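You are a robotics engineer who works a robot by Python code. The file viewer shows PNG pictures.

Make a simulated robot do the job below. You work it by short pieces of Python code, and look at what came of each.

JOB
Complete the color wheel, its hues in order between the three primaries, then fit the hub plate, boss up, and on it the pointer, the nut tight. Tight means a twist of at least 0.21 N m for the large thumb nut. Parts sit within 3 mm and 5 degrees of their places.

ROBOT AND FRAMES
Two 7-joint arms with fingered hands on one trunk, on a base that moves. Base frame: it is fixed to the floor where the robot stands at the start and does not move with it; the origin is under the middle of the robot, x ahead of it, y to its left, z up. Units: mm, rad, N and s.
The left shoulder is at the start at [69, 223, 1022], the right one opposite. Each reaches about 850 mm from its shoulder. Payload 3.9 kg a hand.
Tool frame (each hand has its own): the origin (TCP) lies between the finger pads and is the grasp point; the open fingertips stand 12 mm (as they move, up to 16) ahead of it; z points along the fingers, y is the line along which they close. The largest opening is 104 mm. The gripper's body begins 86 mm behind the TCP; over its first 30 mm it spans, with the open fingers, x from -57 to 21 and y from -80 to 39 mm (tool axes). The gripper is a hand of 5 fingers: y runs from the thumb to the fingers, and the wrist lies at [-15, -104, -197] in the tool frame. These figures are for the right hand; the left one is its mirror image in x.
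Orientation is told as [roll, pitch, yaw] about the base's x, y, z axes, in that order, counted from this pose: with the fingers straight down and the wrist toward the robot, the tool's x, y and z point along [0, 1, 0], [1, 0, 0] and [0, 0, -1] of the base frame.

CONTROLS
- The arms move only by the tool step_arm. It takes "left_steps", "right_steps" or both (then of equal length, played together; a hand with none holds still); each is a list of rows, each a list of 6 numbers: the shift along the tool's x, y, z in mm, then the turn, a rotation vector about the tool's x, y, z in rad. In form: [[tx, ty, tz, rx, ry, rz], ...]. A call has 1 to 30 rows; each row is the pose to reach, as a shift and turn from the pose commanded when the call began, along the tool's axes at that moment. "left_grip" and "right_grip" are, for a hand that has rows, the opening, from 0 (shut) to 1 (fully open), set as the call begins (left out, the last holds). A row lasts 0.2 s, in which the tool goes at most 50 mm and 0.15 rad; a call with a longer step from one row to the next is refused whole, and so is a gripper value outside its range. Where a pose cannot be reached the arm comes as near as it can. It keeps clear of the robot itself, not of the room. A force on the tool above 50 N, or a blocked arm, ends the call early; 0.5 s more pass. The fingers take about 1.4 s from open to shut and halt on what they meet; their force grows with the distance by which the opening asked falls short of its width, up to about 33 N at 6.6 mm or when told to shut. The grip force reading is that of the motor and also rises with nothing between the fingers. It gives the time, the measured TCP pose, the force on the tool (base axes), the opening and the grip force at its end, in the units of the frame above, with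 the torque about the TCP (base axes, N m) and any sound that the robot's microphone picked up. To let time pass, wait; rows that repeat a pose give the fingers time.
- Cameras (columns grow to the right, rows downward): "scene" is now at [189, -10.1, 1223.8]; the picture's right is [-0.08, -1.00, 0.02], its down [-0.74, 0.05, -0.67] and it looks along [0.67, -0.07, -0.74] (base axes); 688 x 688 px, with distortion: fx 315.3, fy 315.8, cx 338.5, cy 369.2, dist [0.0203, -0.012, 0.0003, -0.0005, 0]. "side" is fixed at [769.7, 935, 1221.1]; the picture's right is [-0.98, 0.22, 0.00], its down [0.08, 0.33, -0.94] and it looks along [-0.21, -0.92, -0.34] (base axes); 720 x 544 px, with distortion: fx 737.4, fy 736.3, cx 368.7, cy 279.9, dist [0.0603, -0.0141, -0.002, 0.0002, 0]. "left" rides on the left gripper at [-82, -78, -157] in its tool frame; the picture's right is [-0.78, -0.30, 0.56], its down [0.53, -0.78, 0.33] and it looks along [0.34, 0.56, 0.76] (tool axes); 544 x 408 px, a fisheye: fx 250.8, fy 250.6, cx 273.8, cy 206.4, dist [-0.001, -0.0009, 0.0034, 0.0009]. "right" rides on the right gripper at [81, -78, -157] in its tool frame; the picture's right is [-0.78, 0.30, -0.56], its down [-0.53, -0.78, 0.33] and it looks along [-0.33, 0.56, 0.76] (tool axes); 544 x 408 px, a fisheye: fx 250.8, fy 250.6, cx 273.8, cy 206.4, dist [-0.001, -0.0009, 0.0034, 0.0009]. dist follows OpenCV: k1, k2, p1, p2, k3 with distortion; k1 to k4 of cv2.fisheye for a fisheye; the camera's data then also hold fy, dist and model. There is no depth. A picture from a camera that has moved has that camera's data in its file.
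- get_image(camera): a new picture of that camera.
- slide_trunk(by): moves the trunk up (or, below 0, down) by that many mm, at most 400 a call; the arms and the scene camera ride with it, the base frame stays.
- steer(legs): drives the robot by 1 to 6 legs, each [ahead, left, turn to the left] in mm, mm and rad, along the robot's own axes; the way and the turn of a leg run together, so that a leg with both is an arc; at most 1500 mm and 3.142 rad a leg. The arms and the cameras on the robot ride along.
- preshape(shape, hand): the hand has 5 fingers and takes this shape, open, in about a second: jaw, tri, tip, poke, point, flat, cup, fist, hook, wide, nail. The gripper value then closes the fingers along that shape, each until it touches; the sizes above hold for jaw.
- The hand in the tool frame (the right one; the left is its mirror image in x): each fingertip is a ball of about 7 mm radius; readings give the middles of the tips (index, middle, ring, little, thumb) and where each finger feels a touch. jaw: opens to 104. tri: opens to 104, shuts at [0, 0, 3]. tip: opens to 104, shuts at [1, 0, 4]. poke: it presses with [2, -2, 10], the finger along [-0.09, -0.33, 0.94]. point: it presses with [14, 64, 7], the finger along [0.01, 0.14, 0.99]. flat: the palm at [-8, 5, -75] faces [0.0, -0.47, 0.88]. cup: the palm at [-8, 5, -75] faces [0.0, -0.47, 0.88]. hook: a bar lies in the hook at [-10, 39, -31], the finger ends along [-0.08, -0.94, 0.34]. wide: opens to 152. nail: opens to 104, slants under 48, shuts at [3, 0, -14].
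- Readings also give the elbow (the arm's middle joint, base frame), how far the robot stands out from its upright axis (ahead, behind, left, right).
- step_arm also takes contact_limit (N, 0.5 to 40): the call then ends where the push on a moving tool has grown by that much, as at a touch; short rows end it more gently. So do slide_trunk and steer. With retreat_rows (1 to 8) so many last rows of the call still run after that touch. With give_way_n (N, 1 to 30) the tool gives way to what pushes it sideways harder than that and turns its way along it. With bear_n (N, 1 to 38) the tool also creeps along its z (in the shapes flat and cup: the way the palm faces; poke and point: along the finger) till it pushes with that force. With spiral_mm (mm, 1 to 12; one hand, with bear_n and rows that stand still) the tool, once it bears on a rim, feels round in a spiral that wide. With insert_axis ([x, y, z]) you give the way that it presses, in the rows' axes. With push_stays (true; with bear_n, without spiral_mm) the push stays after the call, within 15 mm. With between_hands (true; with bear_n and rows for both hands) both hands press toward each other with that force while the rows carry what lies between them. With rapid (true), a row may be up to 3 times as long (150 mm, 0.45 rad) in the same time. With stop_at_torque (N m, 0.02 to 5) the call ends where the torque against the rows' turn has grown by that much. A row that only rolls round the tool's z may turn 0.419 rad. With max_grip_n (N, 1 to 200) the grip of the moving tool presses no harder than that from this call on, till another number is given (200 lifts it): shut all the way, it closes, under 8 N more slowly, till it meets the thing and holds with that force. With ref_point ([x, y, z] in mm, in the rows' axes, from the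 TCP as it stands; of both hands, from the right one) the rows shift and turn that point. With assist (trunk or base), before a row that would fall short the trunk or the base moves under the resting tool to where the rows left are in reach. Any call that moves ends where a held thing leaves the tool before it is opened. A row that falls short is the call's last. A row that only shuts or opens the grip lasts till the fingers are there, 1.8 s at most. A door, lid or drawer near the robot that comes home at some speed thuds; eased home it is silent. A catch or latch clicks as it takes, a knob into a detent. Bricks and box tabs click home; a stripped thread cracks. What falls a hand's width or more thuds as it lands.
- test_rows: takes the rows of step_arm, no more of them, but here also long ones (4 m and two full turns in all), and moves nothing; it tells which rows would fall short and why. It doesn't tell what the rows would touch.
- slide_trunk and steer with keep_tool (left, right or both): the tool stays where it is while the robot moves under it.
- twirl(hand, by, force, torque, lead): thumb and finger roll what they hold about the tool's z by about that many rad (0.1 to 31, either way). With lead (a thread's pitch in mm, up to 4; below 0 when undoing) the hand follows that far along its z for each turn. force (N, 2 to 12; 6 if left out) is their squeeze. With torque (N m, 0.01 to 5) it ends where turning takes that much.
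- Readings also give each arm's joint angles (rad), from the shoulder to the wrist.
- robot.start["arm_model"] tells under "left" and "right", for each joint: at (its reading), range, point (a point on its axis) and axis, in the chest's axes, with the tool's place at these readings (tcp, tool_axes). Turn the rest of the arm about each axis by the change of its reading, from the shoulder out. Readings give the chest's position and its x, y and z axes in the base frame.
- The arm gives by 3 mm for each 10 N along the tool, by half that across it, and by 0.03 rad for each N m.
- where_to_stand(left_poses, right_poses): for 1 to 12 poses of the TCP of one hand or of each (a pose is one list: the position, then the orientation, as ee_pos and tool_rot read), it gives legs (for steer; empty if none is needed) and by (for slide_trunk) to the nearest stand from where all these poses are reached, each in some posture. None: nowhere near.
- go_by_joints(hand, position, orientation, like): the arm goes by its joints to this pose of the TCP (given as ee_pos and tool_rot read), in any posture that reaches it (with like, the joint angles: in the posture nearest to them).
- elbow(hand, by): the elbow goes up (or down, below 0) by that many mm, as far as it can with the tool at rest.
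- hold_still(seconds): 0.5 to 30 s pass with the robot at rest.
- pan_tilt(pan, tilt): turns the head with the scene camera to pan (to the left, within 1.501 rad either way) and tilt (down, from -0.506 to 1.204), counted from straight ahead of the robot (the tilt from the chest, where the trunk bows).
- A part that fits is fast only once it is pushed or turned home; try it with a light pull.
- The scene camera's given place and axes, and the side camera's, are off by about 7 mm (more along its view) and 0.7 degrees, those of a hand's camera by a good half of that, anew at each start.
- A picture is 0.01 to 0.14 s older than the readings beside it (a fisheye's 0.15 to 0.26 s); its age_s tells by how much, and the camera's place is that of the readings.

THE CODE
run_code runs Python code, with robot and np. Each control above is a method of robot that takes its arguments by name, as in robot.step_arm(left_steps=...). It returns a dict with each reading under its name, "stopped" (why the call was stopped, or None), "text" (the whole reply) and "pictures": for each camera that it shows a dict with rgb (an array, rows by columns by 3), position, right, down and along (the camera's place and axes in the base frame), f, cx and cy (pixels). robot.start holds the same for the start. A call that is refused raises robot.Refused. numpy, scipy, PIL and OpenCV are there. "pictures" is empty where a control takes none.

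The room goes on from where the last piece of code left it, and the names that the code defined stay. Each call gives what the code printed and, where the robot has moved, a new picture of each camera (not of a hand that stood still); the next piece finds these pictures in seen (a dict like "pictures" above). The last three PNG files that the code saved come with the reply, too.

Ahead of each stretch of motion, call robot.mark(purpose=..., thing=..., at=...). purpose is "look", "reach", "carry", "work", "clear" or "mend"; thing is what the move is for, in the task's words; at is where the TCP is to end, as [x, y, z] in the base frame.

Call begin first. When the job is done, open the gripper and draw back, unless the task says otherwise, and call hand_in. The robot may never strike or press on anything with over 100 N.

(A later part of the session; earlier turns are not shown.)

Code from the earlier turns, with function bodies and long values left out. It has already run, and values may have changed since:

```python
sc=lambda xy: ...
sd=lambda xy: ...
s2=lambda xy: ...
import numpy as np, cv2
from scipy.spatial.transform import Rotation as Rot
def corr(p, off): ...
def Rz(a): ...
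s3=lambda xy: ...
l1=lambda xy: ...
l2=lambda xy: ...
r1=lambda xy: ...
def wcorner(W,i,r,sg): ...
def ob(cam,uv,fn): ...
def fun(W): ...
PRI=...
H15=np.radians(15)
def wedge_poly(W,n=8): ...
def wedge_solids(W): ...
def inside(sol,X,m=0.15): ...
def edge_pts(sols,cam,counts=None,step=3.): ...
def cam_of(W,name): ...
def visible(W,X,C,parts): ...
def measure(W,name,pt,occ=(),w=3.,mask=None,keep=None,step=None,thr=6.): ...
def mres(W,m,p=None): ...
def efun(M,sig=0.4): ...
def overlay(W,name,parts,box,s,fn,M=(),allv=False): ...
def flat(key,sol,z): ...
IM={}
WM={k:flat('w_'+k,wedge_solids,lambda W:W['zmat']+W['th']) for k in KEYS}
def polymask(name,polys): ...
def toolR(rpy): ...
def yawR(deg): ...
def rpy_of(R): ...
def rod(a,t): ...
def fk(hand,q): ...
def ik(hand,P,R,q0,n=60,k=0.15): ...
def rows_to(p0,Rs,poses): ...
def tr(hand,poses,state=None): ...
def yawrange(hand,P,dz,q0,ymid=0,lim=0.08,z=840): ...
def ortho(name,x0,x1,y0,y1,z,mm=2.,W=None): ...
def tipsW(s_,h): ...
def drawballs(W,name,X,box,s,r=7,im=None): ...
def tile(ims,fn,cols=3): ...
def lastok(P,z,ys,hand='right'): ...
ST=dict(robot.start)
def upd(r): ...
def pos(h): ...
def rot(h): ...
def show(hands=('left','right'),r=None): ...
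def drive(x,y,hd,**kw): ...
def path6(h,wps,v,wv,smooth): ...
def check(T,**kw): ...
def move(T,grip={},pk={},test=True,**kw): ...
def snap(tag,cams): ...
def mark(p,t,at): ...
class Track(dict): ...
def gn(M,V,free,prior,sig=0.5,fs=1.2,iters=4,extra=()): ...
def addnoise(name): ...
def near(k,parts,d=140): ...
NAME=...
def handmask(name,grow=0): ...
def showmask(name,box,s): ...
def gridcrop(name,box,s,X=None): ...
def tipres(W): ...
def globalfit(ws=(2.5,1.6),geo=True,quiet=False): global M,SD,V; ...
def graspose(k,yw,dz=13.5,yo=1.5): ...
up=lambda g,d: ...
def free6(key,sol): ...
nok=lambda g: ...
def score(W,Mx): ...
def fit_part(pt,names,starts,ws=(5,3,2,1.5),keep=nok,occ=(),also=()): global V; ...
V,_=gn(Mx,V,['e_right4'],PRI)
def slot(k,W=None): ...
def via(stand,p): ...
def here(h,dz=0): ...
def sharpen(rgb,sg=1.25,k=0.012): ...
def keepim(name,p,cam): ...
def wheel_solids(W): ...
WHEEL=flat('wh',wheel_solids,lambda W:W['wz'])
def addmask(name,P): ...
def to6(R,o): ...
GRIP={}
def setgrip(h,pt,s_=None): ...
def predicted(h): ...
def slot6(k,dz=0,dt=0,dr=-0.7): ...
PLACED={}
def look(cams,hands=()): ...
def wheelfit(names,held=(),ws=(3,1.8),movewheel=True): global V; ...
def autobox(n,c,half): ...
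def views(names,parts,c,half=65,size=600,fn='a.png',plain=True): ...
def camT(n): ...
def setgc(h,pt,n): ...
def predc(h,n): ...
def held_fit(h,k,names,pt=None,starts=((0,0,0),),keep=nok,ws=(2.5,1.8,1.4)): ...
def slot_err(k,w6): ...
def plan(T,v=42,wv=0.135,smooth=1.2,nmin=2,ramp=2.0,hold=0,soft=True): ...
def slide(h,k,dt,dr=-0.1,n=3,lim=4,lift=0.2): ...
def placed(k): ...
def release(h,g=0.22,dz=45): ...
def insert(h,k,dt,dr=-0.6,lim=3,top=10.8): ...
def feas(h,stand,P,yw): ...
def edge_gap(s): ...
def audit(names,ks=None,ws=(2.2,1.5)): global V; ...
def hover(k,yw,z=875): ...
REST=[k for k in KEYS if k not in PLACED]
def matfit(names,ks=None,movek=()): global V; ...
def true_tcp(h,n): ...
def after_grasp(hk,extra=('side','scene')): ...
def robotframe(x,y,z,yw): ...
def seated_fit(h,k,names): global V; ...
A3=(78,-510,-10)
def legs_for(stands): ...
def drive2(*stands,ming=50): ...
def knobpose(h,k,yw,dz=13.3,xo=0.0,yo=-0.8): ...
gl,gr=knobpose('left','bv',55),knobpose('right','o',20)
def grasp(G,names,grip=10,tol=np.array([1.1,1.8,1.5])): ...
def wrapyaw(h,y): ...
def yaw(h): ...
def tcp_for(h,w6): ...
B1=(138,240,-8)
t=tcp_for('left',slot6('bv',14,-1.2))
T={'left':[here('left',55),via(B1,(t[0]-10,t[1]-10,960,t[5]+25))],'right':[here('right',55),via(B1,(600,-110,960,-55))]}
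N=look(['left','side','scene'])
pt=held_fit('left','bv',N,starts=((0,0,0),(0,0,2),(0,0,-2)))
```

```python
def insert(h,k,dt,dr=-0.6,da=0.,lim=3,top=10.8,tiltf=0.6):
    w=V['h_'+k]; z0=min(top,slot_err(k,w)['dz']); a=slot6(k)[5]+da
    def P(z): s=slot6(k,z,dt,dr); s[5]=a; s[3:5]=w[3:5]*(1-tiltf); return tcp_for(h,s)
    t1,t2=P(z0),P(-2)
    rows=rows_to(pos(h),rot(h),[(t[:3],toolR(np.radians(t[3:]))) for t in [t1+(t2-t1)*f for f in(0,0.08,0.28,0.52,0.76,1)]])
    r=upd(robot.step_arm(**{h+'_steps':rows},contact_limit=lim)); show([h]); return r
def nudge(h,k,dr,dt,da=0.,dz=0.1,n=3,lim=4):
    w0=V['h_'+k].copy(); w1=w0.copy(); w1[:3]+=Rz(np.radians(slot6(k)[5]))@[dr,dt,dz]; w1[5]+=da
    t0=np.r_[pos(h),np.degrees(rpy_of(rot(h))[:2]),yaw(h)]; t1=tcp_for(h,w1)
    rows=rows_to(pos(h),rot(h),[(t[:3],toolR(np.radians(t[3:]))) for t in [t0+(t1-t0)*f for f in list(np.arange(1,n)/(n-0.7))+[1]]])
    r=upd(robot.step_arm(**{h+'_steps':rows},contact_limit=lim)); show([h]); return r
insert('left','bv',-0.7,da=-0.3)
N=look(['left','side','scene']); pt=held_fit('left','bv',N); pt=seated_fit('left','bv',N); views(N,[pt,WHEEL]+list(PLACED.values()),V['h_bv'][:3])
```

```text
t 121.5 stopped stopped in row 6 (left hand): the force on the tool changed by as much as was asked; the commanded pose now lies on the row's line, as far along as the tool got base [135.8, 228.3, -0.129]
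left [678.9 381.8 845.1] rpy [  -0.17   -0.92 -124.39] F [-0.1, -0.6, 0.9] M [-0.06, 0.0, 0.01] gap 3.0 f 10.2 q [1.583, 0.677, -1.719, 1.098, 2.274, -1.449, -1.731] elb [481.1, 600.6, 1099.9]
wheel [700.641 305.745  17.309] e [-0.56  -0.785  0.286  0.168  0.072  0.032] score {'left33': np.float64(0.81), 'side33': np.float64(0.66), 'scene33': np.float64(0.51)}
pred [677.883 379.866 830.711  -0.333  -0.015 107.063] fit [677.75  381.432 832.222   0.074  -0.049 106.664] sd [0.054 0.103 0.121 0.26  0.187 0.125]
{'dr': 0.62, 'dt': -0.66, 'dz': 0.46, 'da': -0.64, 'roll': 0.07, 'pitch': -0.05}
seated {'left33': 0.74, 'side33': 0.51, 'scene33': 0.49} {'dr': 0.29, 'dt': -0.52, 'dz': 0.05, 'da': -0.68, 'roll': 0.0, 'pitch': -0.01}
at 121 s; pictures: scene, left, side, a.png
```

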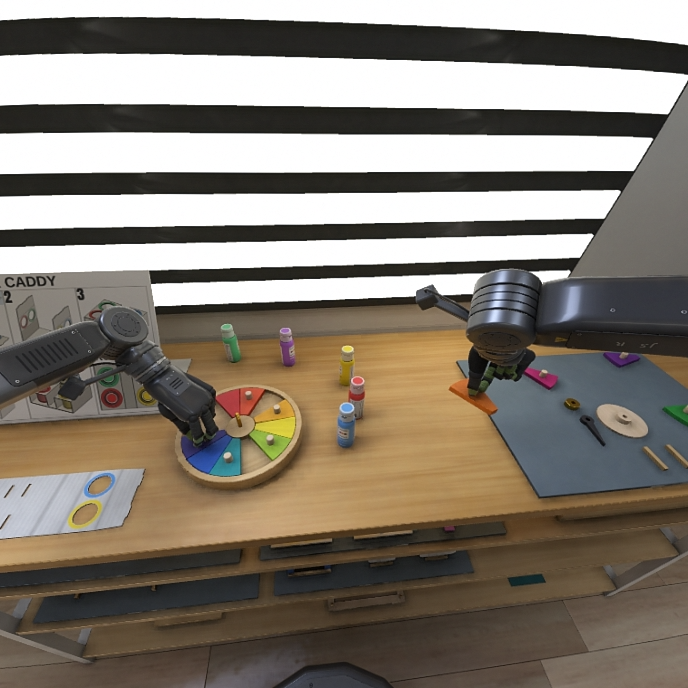

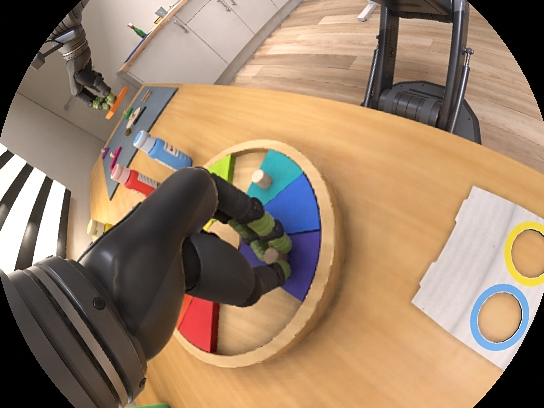

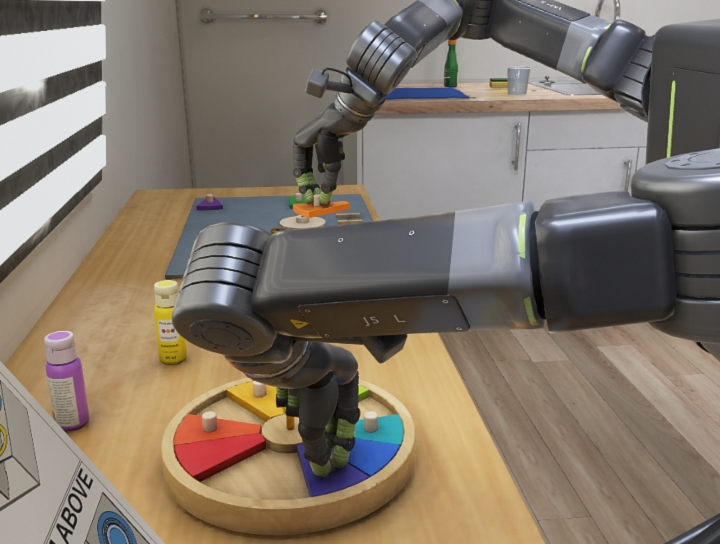

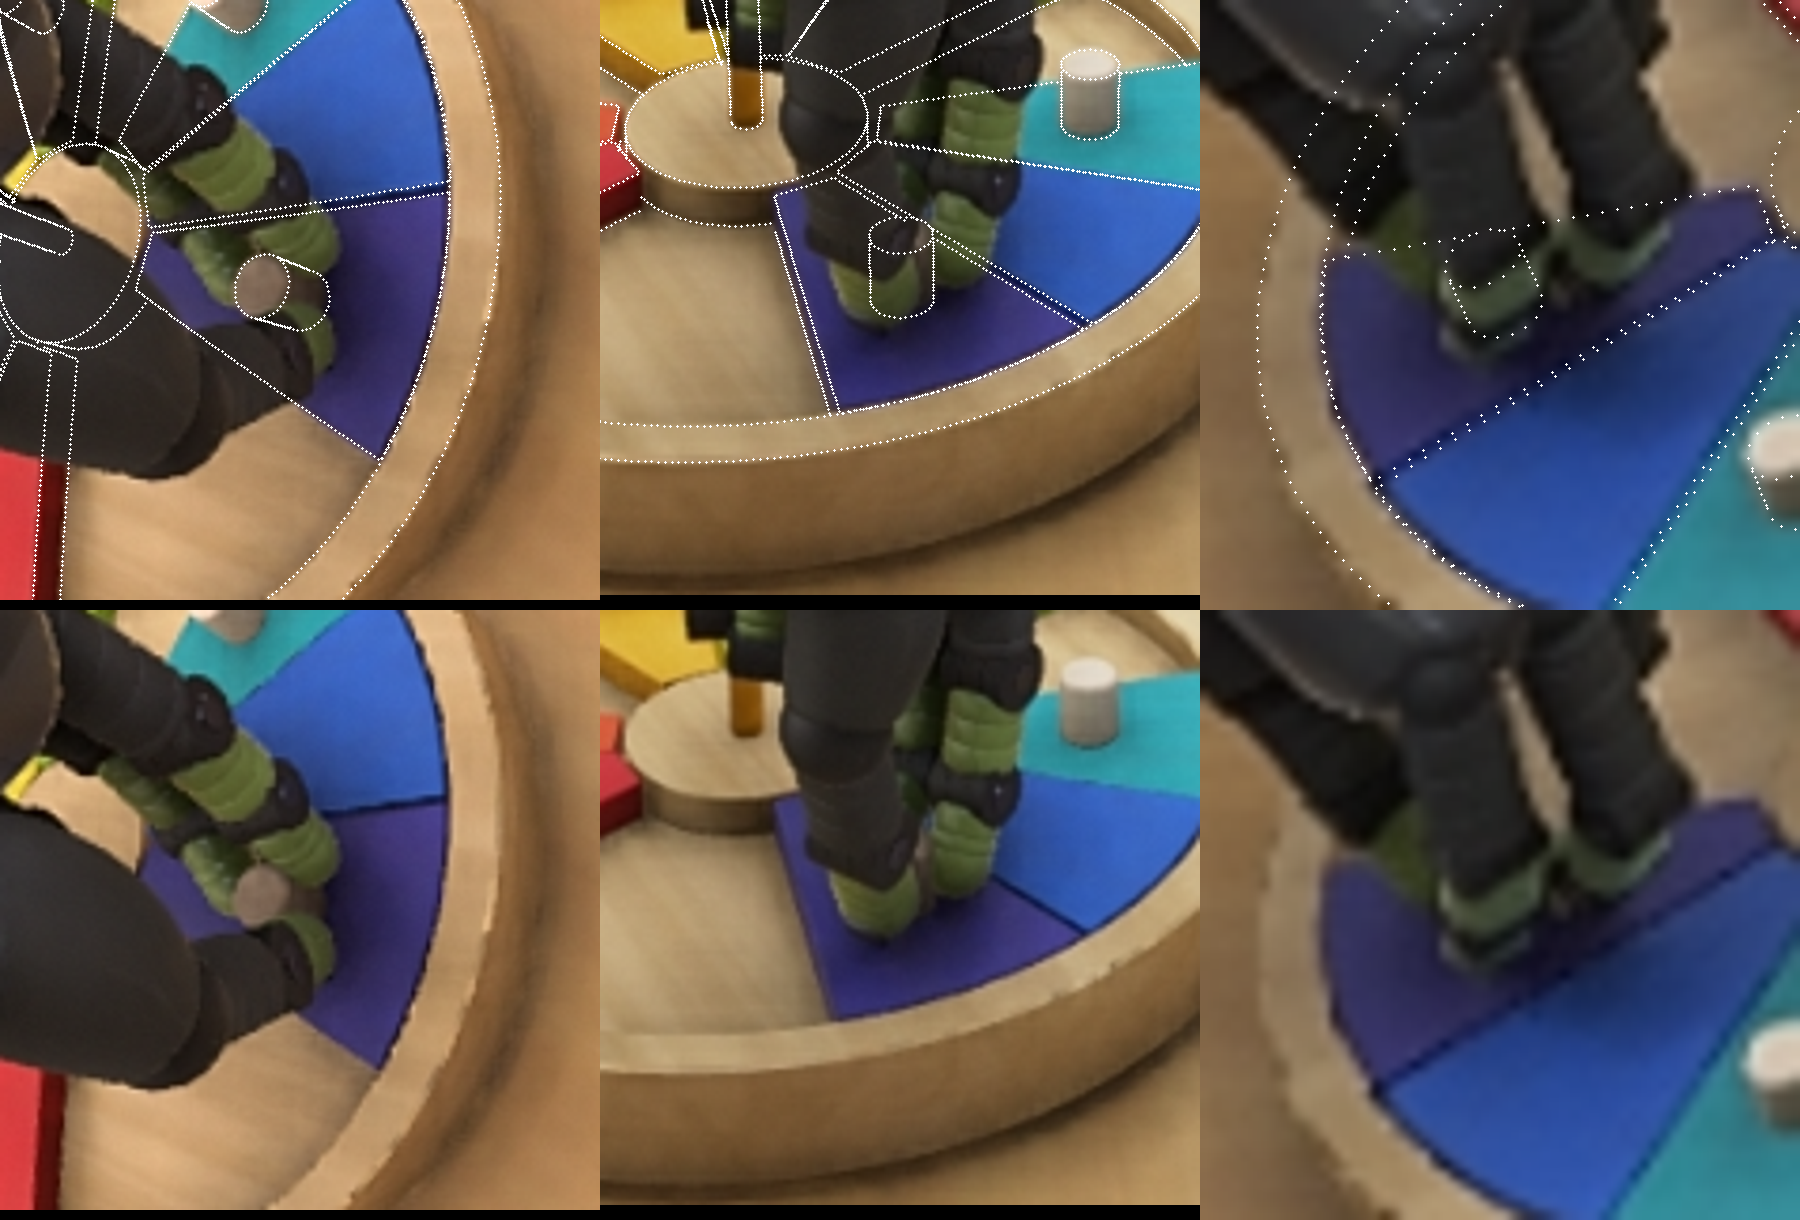

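```python
mark('work',NAME['bv'],pos('left'))
nudge('left','bv',0,1.7,0.4)
mark('clear',NAME['bv'],robotframe(500,260,965,0))
release('left'); placed('bv'); show(['left'])
N=look(['left','side','scene']); audit(N)
def tilted(k,tipz,dr,dt=0.,da=0.,pitch=-6.):
    """wedge pose whose tip's lower edge is tipz above the top plane and dr out of its place"""
    s=slot6(k,0,0,0); a=s[5]+da; R=Rz(np.radians(a))@Rot.from_rotvec(np.radians([0,pitch,0])).as_matrix()
    L=V['r0']*np.cos(H15-np.arcsin(V['gap']/V['r0']))-V['rk']; tip=np.array([L,0,-V['th']])
    goal=s[:3]+Rz(np.radians(s[5]))@[dr,dt,tipz]+Rz(np.radians(a))@[L,0,0]
    return np.r_[goal-R@tip,0,pitch,a]
B2=(155,400,20)
t=tcp_for('right',tilted('o',4,4.5)); print(t)
T={'left':[here('left',50),robotframe(500,260,965,-10)],'right':[via(B2,(735,225,955,-85))]}
tt=lambda t:(*via(B2,(*t[:3],t[5])),)
print(check(T),check({'right':[T['right'][0],tt(t),tt(t-[0,0,20,0,0,0])],'left':T['left']}),legs_for([B2]))
```

```text
t 122.2 stopped None base [135.8, 228.3, -0.129]
left [678.1 381.5 845. ] rpy [  -0.17   -0.8  -124.39] F [1.2, -0.5, 0.1] M [-0.01, -0.02, -0.03] gap 3.0 f 10.3 q [1.583, 0.682, -1.717, 1.107, 2.272, -1.445, -1.726] elb [486.8, 598.0, 1102.6]
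t 125.0 stopped None base [135.8, 228.3, -0.129]
left [675.8 381.7 888.5] rpy [  -0.23   -0.8  -124.39] F [0.0, -0.3, 0.0] M [0.01, -0.02, -0.02] gap 20.8 f 0.1 q [1.646, 0.698, -1.681, 1.141, 2.272, -1.508, -1.66] elb [484.1, 607.0, 1118.7]
bg {'dr': 0.57, 'dt': -0.16, 'dz': 0.0, 'da': -0.26, 'roll': 0.0, 'pitch': 0.0}
yo {'dr': 0.72, 'dt': -0.16, 'dz': 0.0, 'da': -1.2, 'roll': 0.0, 'pitch': 0.0}
yg {'dr': -0.29, 'dt': 0.7, 'dz': 0.0, 'da': -0.18, 'roll': 0.0, 'pitch': 0.0}
ro {'dr': 0.95, 'dt': -1.04, 'dz': 0.0, 'da': -0.43, 'roll': 0.0, 'pitch': 0.0}
bv {'dr': 0.19, 'dt': 0.03, 'dz': 0.0, 'da': -0.73, 'roll': 0.0, 'pitch': 0.0}
[ 757.993  251.854  862.159    5.858   -2.342 -110.047]
every row is in reach every row is in reach ([[38.30214367596669, 170.16913131852579, 0.4780658503988659]], np.float64(63.46756603916742))
at 125 s; pictures: scene, left, side
```

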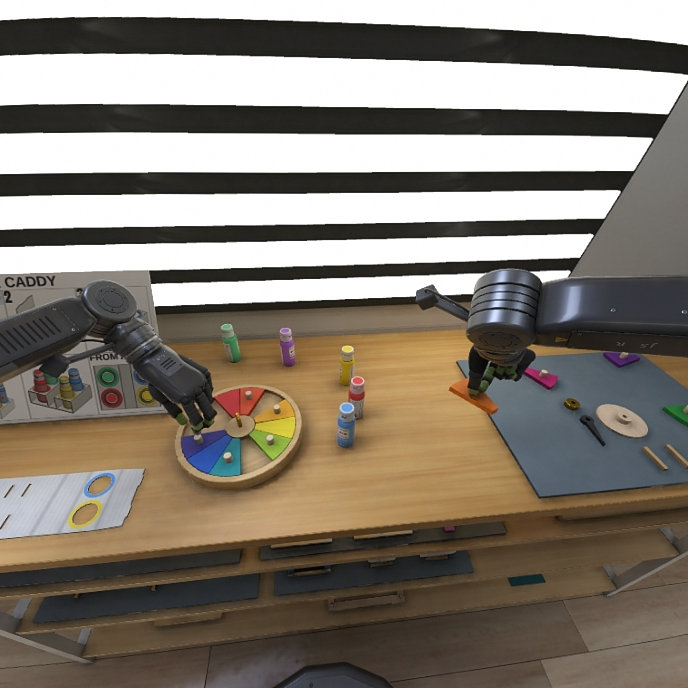

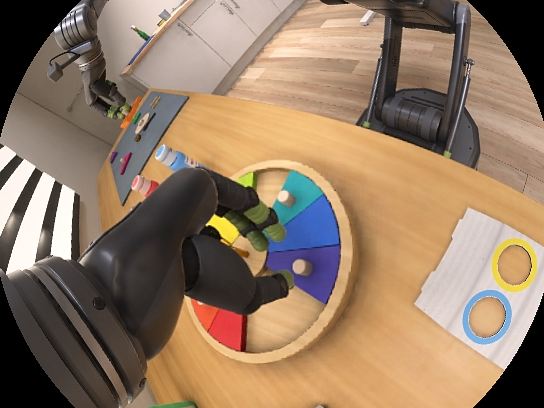

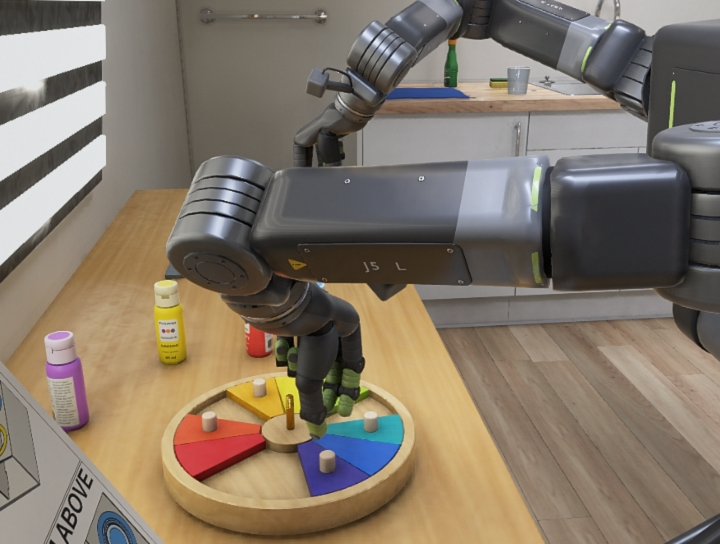

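```python
V['wh']=np.array([700.58,305.78,17.16])
def wheelfit(names,held=(),ws=(3,1.8),movewheel=False):
    global V
    PRI['wh']=(V['wh'].copy(),np.array([1.,1.,.5]))
    # edges of the primaries that lie against a placed wedge show as dark seams: leave them out
    seam={(3,0):'ro',(3,9):'rv',(4,0):'bv',(4,9):'bg',(5,0):'yg',(5,9):'yo'}
    keep=lambda g: seam.get((g[0],g[2])) not in PLACED
    for w in ws:
        Mx=[measure(V,n,WHEEL,list(held)+list(PLACED.values()),w=w,step=4.,keep=keep) for n in names]
        Mx+=[measure(V,n,p,list(held)+[WHEEL],w=w,keep=lambda g:g[0]==1) for n in names for p in PLACED.values() if IM[n]['cam']!='side']
        Mx=[m for m in Mx if m]
        V,_=gn(Mx,V,(['wh'] if movewheel else [])+['e_'+n for n in names if 'e_'+n in V],PRI,iters=2)
    return Mx
mark('carry',NAME['o'],t)
move(T,pk=dict(v=36,soft=False),grip={'left':0.3}); show()
drive2(B2); show(); print(ST['right_touch'])
T={'right':[(t[0]-3,t[1]-6,905,t[3]*.7,t[4]*.7,t[5]+6),np.r_[t[:2],t[2]+18,t[3:]],t]}
move(T,pk=dict(v=30)); show(['right'])
N=look(['right','side','scene']); pt=held_fit('right','o',N,starts=((0,0,0),(0,0,2),(0,0,-2))); views(N,[pt,WHEEL]+list(PLACED.values()),V['h_o'][:3])
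print('wanted',slot_err('o',tilted('o',4,4.5)))
```

```text
t 129.1 stopped None base [135.8, 228.3, -0.129]
left [665.5 423.  965.6] rpy [  0.06  -0.29 -17.13] F [0.9, 0.2, -0.4] M [0.0, 0.0, 0.0] gap 26.9 f 0.0 q [2.115, 1.096, -2.009, 2.002, 1.276, -0.988, 0.843] elb [383.3, 706.3, 1191.5]
right [ 569.5 -193.3  955.2] rpy [  -0.06    0.06 -112.36] F [0.2, -1.7, -0.2] M [-0.01, 0.02, -0.01] gap 3.6 f 7.5 q [2.075, 0.782, -2.1, 1.625, -1.634, 1.885, -0.593] elb [340.6, -245.3, 1217.6]
legs [[38.3, 170.17, 0.48]] least gap 63
t 131.2 stopped None base [157.3, 400.5, 0.342]
left [543.7 813.1 964.4] rpy [ 0.06 -0.23  9.57] F [0.0, -0.2, 1.0] M [0.01, 0.02, -0.01] gap 27.0 f 0.0 q [2.115, 1.096, -2.009, 2.002, 1.278, -0.988, 0.841] elb [163.2, 939.0, 1190.6]
right [735.3 218.9 955.3] rpy [  0.06   0.06 -85.37] F [0.0, -0.3, -0.9] M [-0.02, -0.01, 0.0] gap 4.1 f 7.0 q [2.075, 0.782, -2.1, 1.625, -1.634, 1.885, -0.595] elb [549.0, 70.0, 1217.4]
[[5.4, 7.3, 4.2], [-4.1, 4.9, 3.0], None, None, [2.5, -4.8, 2.9]]
t 132.8 stopped None base [157.3, 400.4, 0.34]
right [757.4 250.2 862.1] rpy [   5.79   -2.23 -110.29] F [0.3, 0.8, -0.2] M [0.0, -0.03, -0.03] gap 5.8 f 7.3 q [1.806, 0.564, -2.093, 1.278, -1.548, 1.843, -0.201] elb [583.7, 144.5, 1158.4]
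wheel [700.58 305.78  17.16] e [-0.421 -0.409  1.426  0.195  0.14   0.051] score {'right35': np.float64(0.69), 'side35': np.float64(0.69), 'scene35': np.float64(0.49)}
pred [759.047 248.178 848.982  -0.074  -5.778 -43.033] fit [759.24  248.325 848.598   2.032  -5.986 -41.168] sd [0.061 0.064 0.089 0.245 0.155 0.133]
{'dr': 3.63, 'dt': -2.24, 'dz': 16.84, 'da': 1.67, 'roll': 2.03, 'pitch': -5.99}
wanted {'dr': 3.29, 'dt': -0.0, 'dz': 18.04, 'da': 0.0, 'roll': 0.0, 'pitch': -6.0}
at 133 s; pictures: scene, right, left, side, a.png
```

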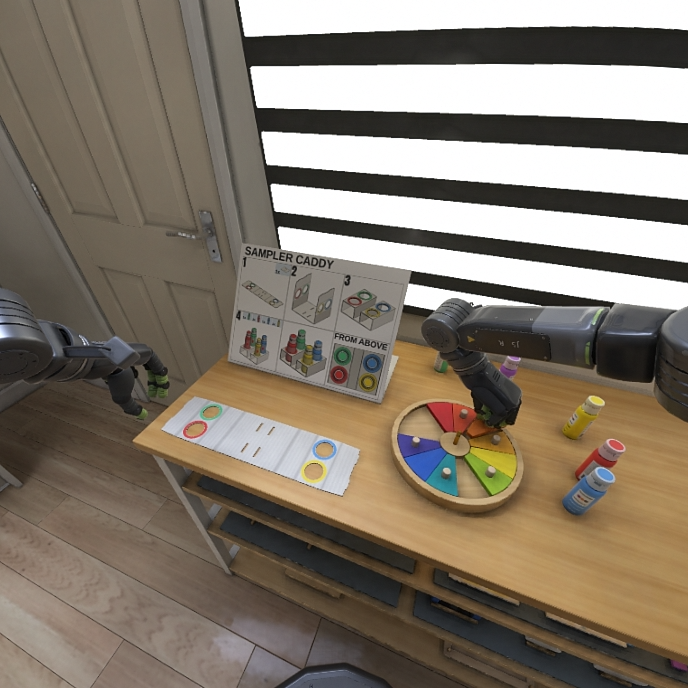

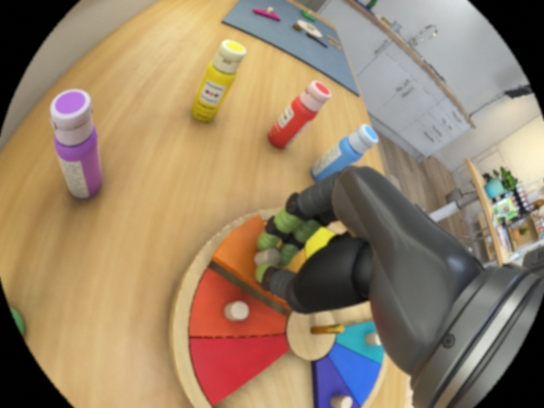

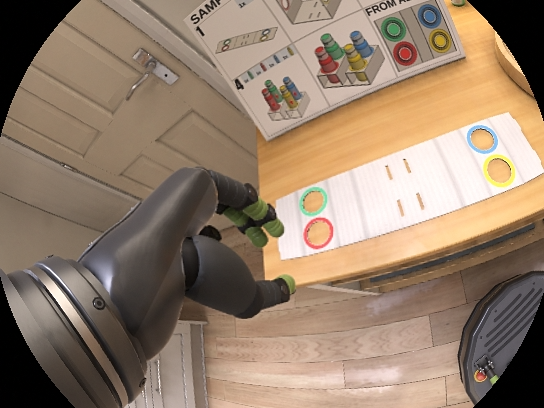

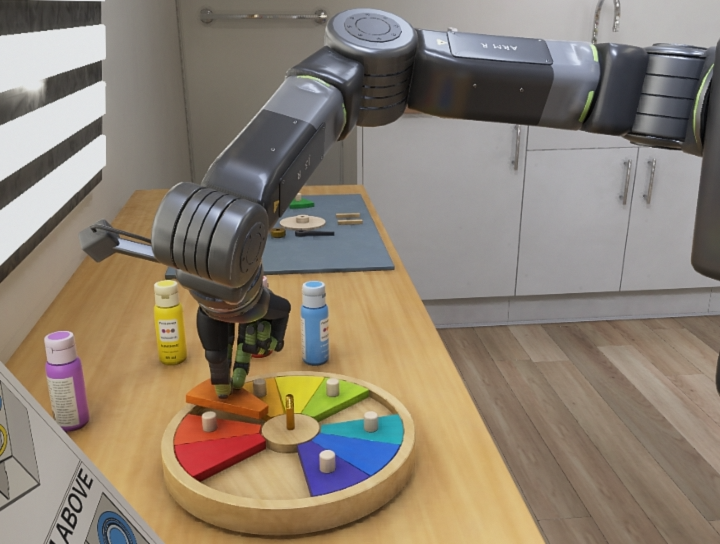

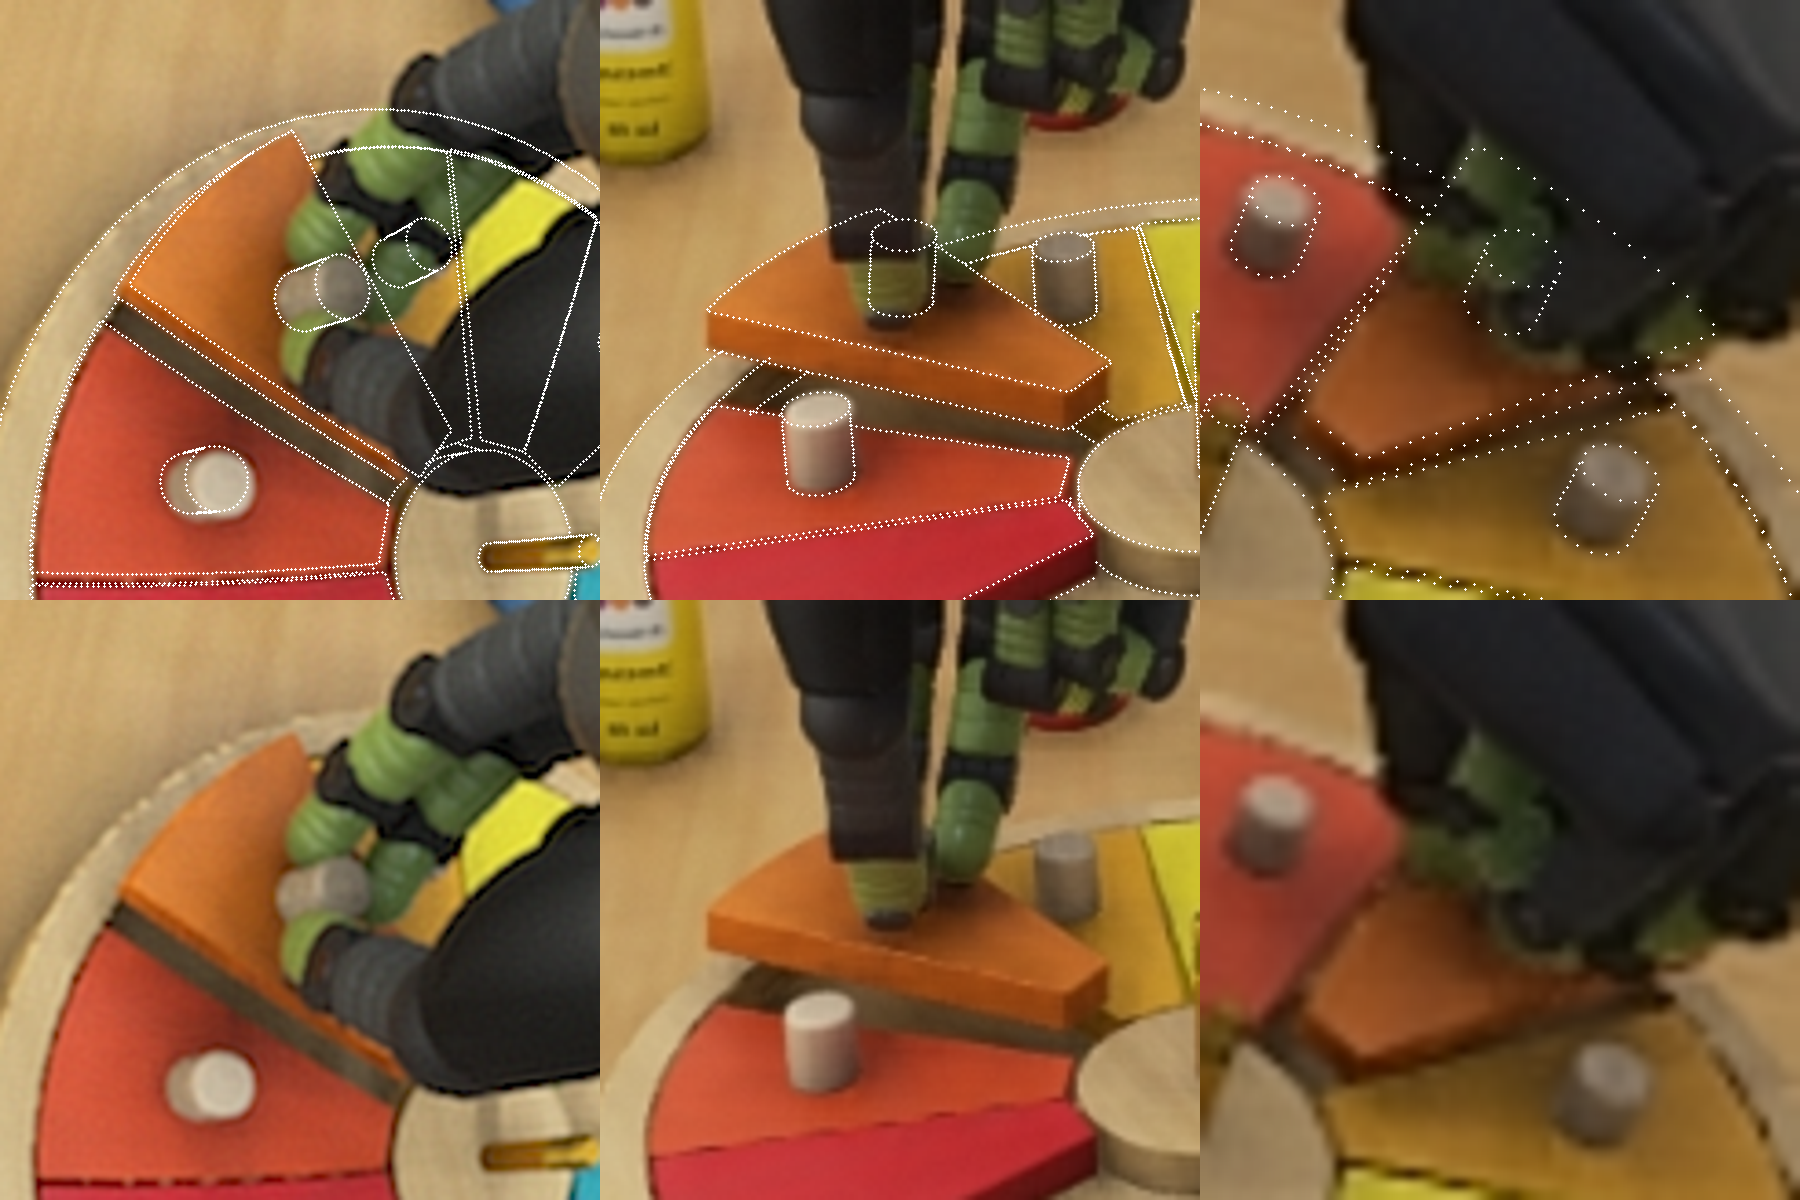

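```python
ORDER=['R','rv','v','bv','B','bg','g','yg','Y','yo','o','ro']
def audit(names,ks=None,ws=(2.2,1.5),held=()):
    global V
    ks=ks or list(PLACED)
    for k in ks: PRI['s_'+k]=(V['s_'+k].copy(),np.array([2,2,2.]))
    def keepf(k):
        i=ORDER.index(k); lo,hi=ORDER[i-1],ORDER[(i+1)%12]; full=lambda j:j in PLACED or j in 'RBY'
        return lambda g: g[0]==1 or (g[2]==0 and not full(lo)) or (g[2]==9 and not full(hi)) or g[2]==10
    for w in ws:
        Mx=[measure(V,n,PLACED[k],[WHEEL]+list(held)+[p for j,p in PLACED.items() if j!=k],w=w,keep=keepf(k)) for n in names for k in ks]
        V,_=gn([m for m in Mx if m],V,['s_'+k for k in ks],PRI,iters=2)
    for k in ks: print(k,slot_err(k,to6(*PLACED[k]['pose'](V))))
def slot_room(k):
    """middle and half width of the room for wedge k at its inner and outer end"""
    i=ORDER.index(k); s=slot6(k,0,0,0); Rs_=Rz(np.radians(s[5])); P=wedge_poly(V)-[V['rk'],0]; out=[]
    def side(j,a,b):
        R,o=PLACED[j]['pose'](V); return (np.c_[P[[a,b]],[0,0]]@R.T+o-s[:3])@Rs_
    lo=side(ORDER[i-1],10,9); hi=side(ORDER[(i+1)%12],0,1)
    for x,y in(P[10],P[9]):
        f=lambda E:E[0,1]+(x-E[0,0])*(E[1,1]-E[0,1])/(E[1,0]-E[0,0])
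        out.append(((f(lo)+f(hi))/2,(f(hi)-f(lo))/2-y))
    return np.array(out)
audit(N,['ro','yo'],held=[pt]); room=slot_room('o'); print(room)
def goseq(h,W6,lim=3,**kw):
    rows=rows_to(pos(h),rot(h),[(t[:3],toolR(np.radians(t[3:]))) for t in [tcp_for(h,w) for w in W6]])
    r=upd(robot.step_arm(**{h+'_steps':rows},contact_limit=lim,**kw)); show([h]); return r
def mid_of(room):
    da=np.degrees((room[1,0]-room[0,0])/77); return room[0,0]+(room[1,0]-room[0,0])*48.6/77,da
dt,da=mid_of(room); print(dt,da)
def TW(k,z,dr,p=-6.,roll=0.):
    w=tilted(k,z,dr,dt,da,p); w[3]=roll; return w
goseq('right',[TW('o',z,4.8,roll=0.7) for z in(2.2,1.5,-1,-3.5,-5.3,-5.6)])
N=look(['right','side','scene']); pt=held_fit('right','o',N); views(N,[pt,WHEEL]+list(PLACED.values()),V['h_o'][:3])
print('wanted',slot_err('o',TW('o',-5.6,4.8)))
```

```text
ro {'dr': -0.09, 'dt': -0.27, 'dz': 0.0, 'da': -0.36, 'roll': 0.0, 'pitch': 0.0}
yo {'dr': 0.59, 'dt': -0.25, 'dz': 0.0, 'da': -0.95, 'roll': 0.0, 'pitch': 0.0}
[[ 0.185  1.116]
 [-0.757  1.544]]
-0.40953845456122884 -0.7004119802829204
t 134.2 stopped None base [157.3, 400.5, 0.34]
right [759.1 253.3 852.4] rpy [   5.27   -3.55 -112.53] F [0.1, 0.5, 0.1] M [0.01, 0.01, 0.01] gap 4.9 f 7.1 q [1.773, 0.525, -2.093, 1.201, -1.531, 1.859, -0.204] elb [590.2, 157.3, 1152.0]
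wheel [700.58 305.78  17.16] e [0.107 0.354 2.392 0.29  0.026 0.224] score {'right36': np.float64(0.7), 'side36': np.float64(0.59), 'scene36': np.float64(0.4)}
pred [761.356 251.11  840.192   0.561  -6.159 -43.418] fit [761.203 251.003 840.068   0.689  -6.812 -44.042] sd [0.064 0.07  0.106 0.296 0.171 0.15 ]
{'dr': 3.25, 'dt': 1.06, 'dz': 8.31, 'da': -1.2, 'roll': 0.69, 'pitch': -6.81}
wanted {'dr': 3.59, 'dt': -0.39, 'dz': 8.44, 'da': -0.7, 'roll': 0.0, 'pitch': -6.0}
at 134 s; pictures: scene, right, side, a.png
```

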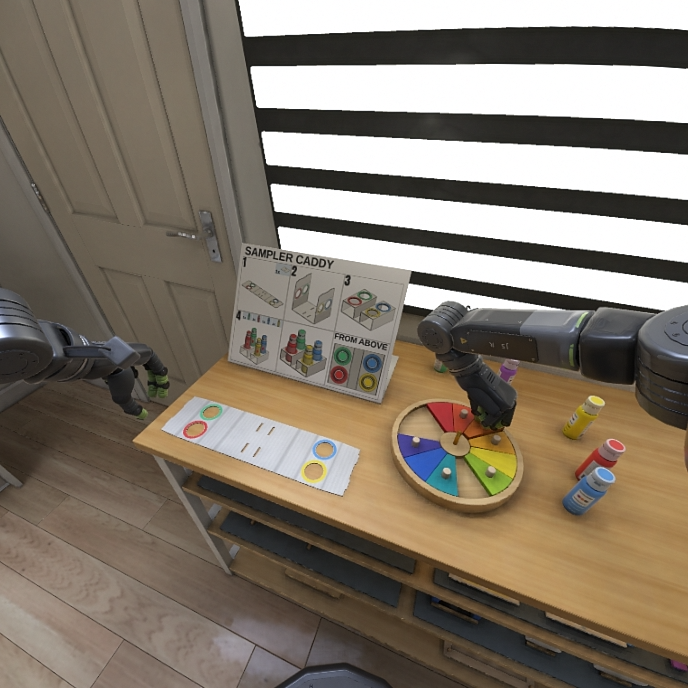

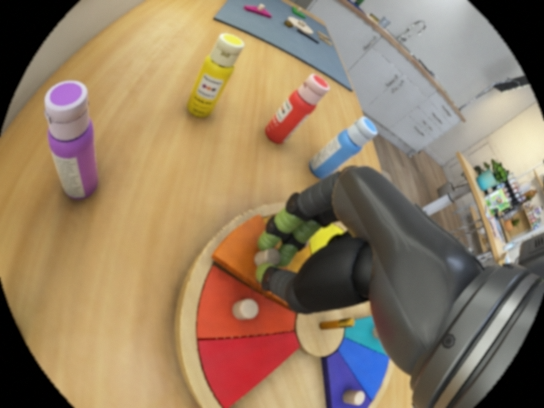

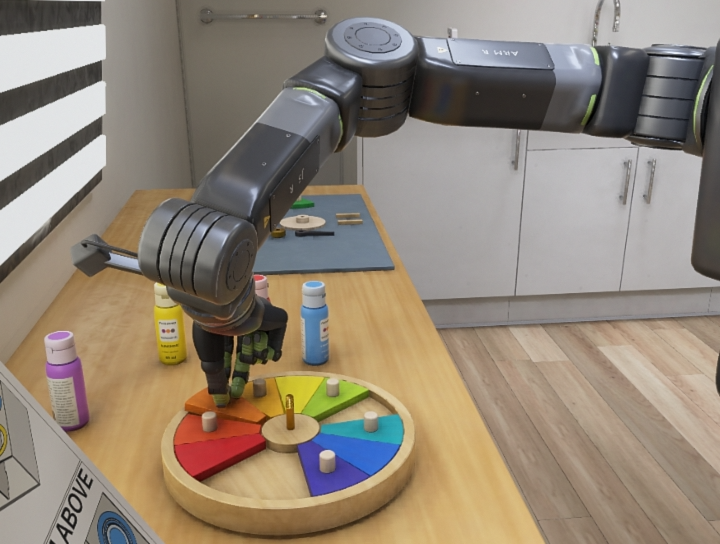

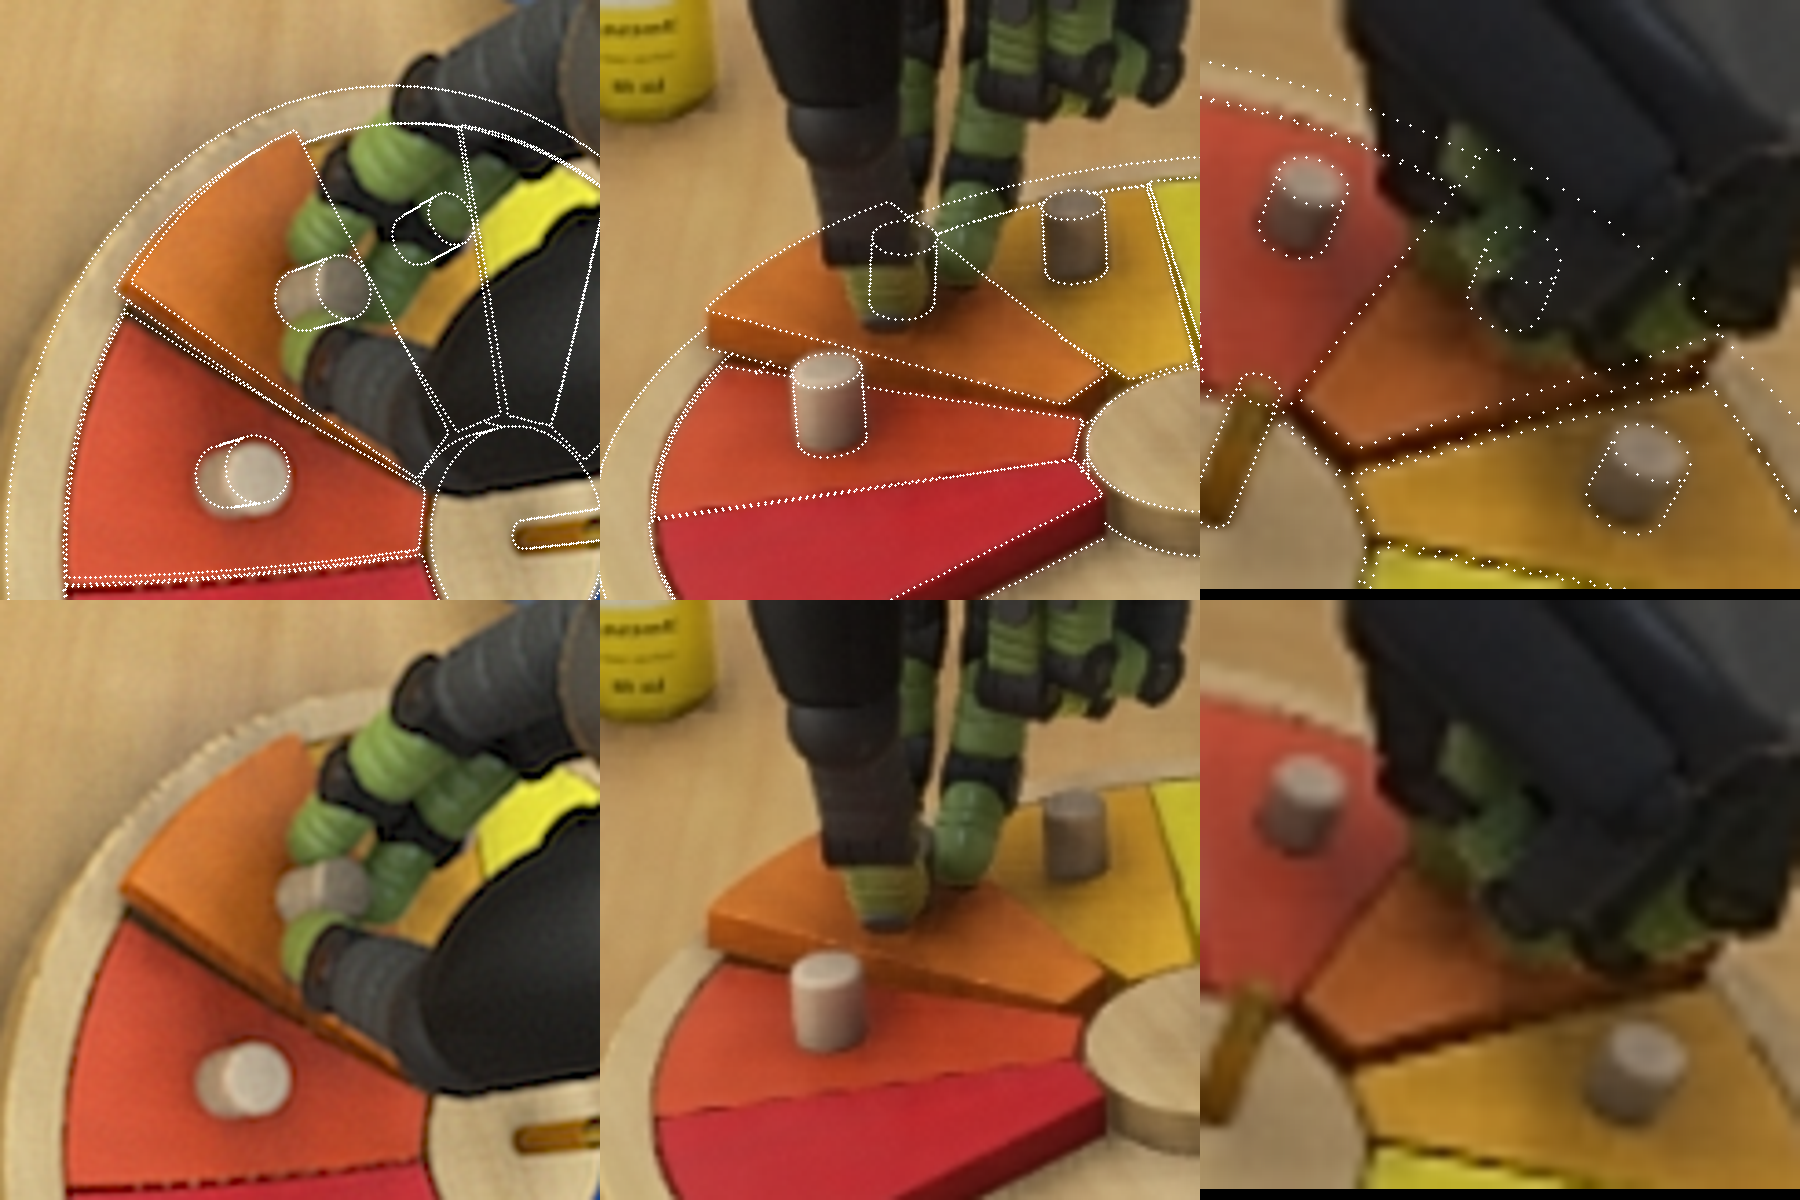

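```python
dt=0.0
def homeseq(k,dr=-0.7): return [TW(k,z,r_,p) for z,r_,p in((-5.7,2.3,-6.2),(-5.7,dr+0.3,-6.1),(-5.8,dr,-5.8),(-6.4,dr,-4.4),(-7.3,dr,-2.9),(-8.3,dr,-1.4),(-9.6,dr,0),(-11.4,dr,0))]
goseq('right',homeseq('o'),lim=4)
N=look(['right','side','scene']); pt=held_fit('right','o',N); views(N,[pt,WHEEL]+list(PLACED.values()),V['h_o'][:3])
```

```text
t 136.6 stopped stopped in row 8 (right hand): the force on the tool changed by as much as was asked; the commanded pose now lies on the row's line, as far along as the tool got base [157.3, 400.5, 0.34]
right [755.9 254.1 846. ] rpy [  -1.2    -1.72 -111.96] F [0.1, -1.0, 0.2] M [0.04, -0.04, 0.03] gap 2.7 f 10.1 q [1.749, 0.538, -2.063, 1.143, -1.484, 1.861, -0.312] elb [588.7, 152.5, 1142.7]
wheel [700.58 305.78  17.16] e [-0.093  0.341  3.197  0.084  0.122  0.098] score {'right37': np.float64(0.76), 'side37': np.float64(0.64), 'scene37': np.float64(0.47)}
pred [756.049 251.412 831.511   0.029   0.093 -43.719] fit [755.999 251.514 832.349  -0.416  -0.085 -42.844] sd [0.074 0.069 0.107 0.292 0.178 0.15 ]
{'dr': -0.92, 'dt': -2.11, 'dz': 0.59, 'da': -0.0, 'roll': -0.42, 'pitch': -0.09}
at 137 s; pictures: scene, right, side, a.png
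```

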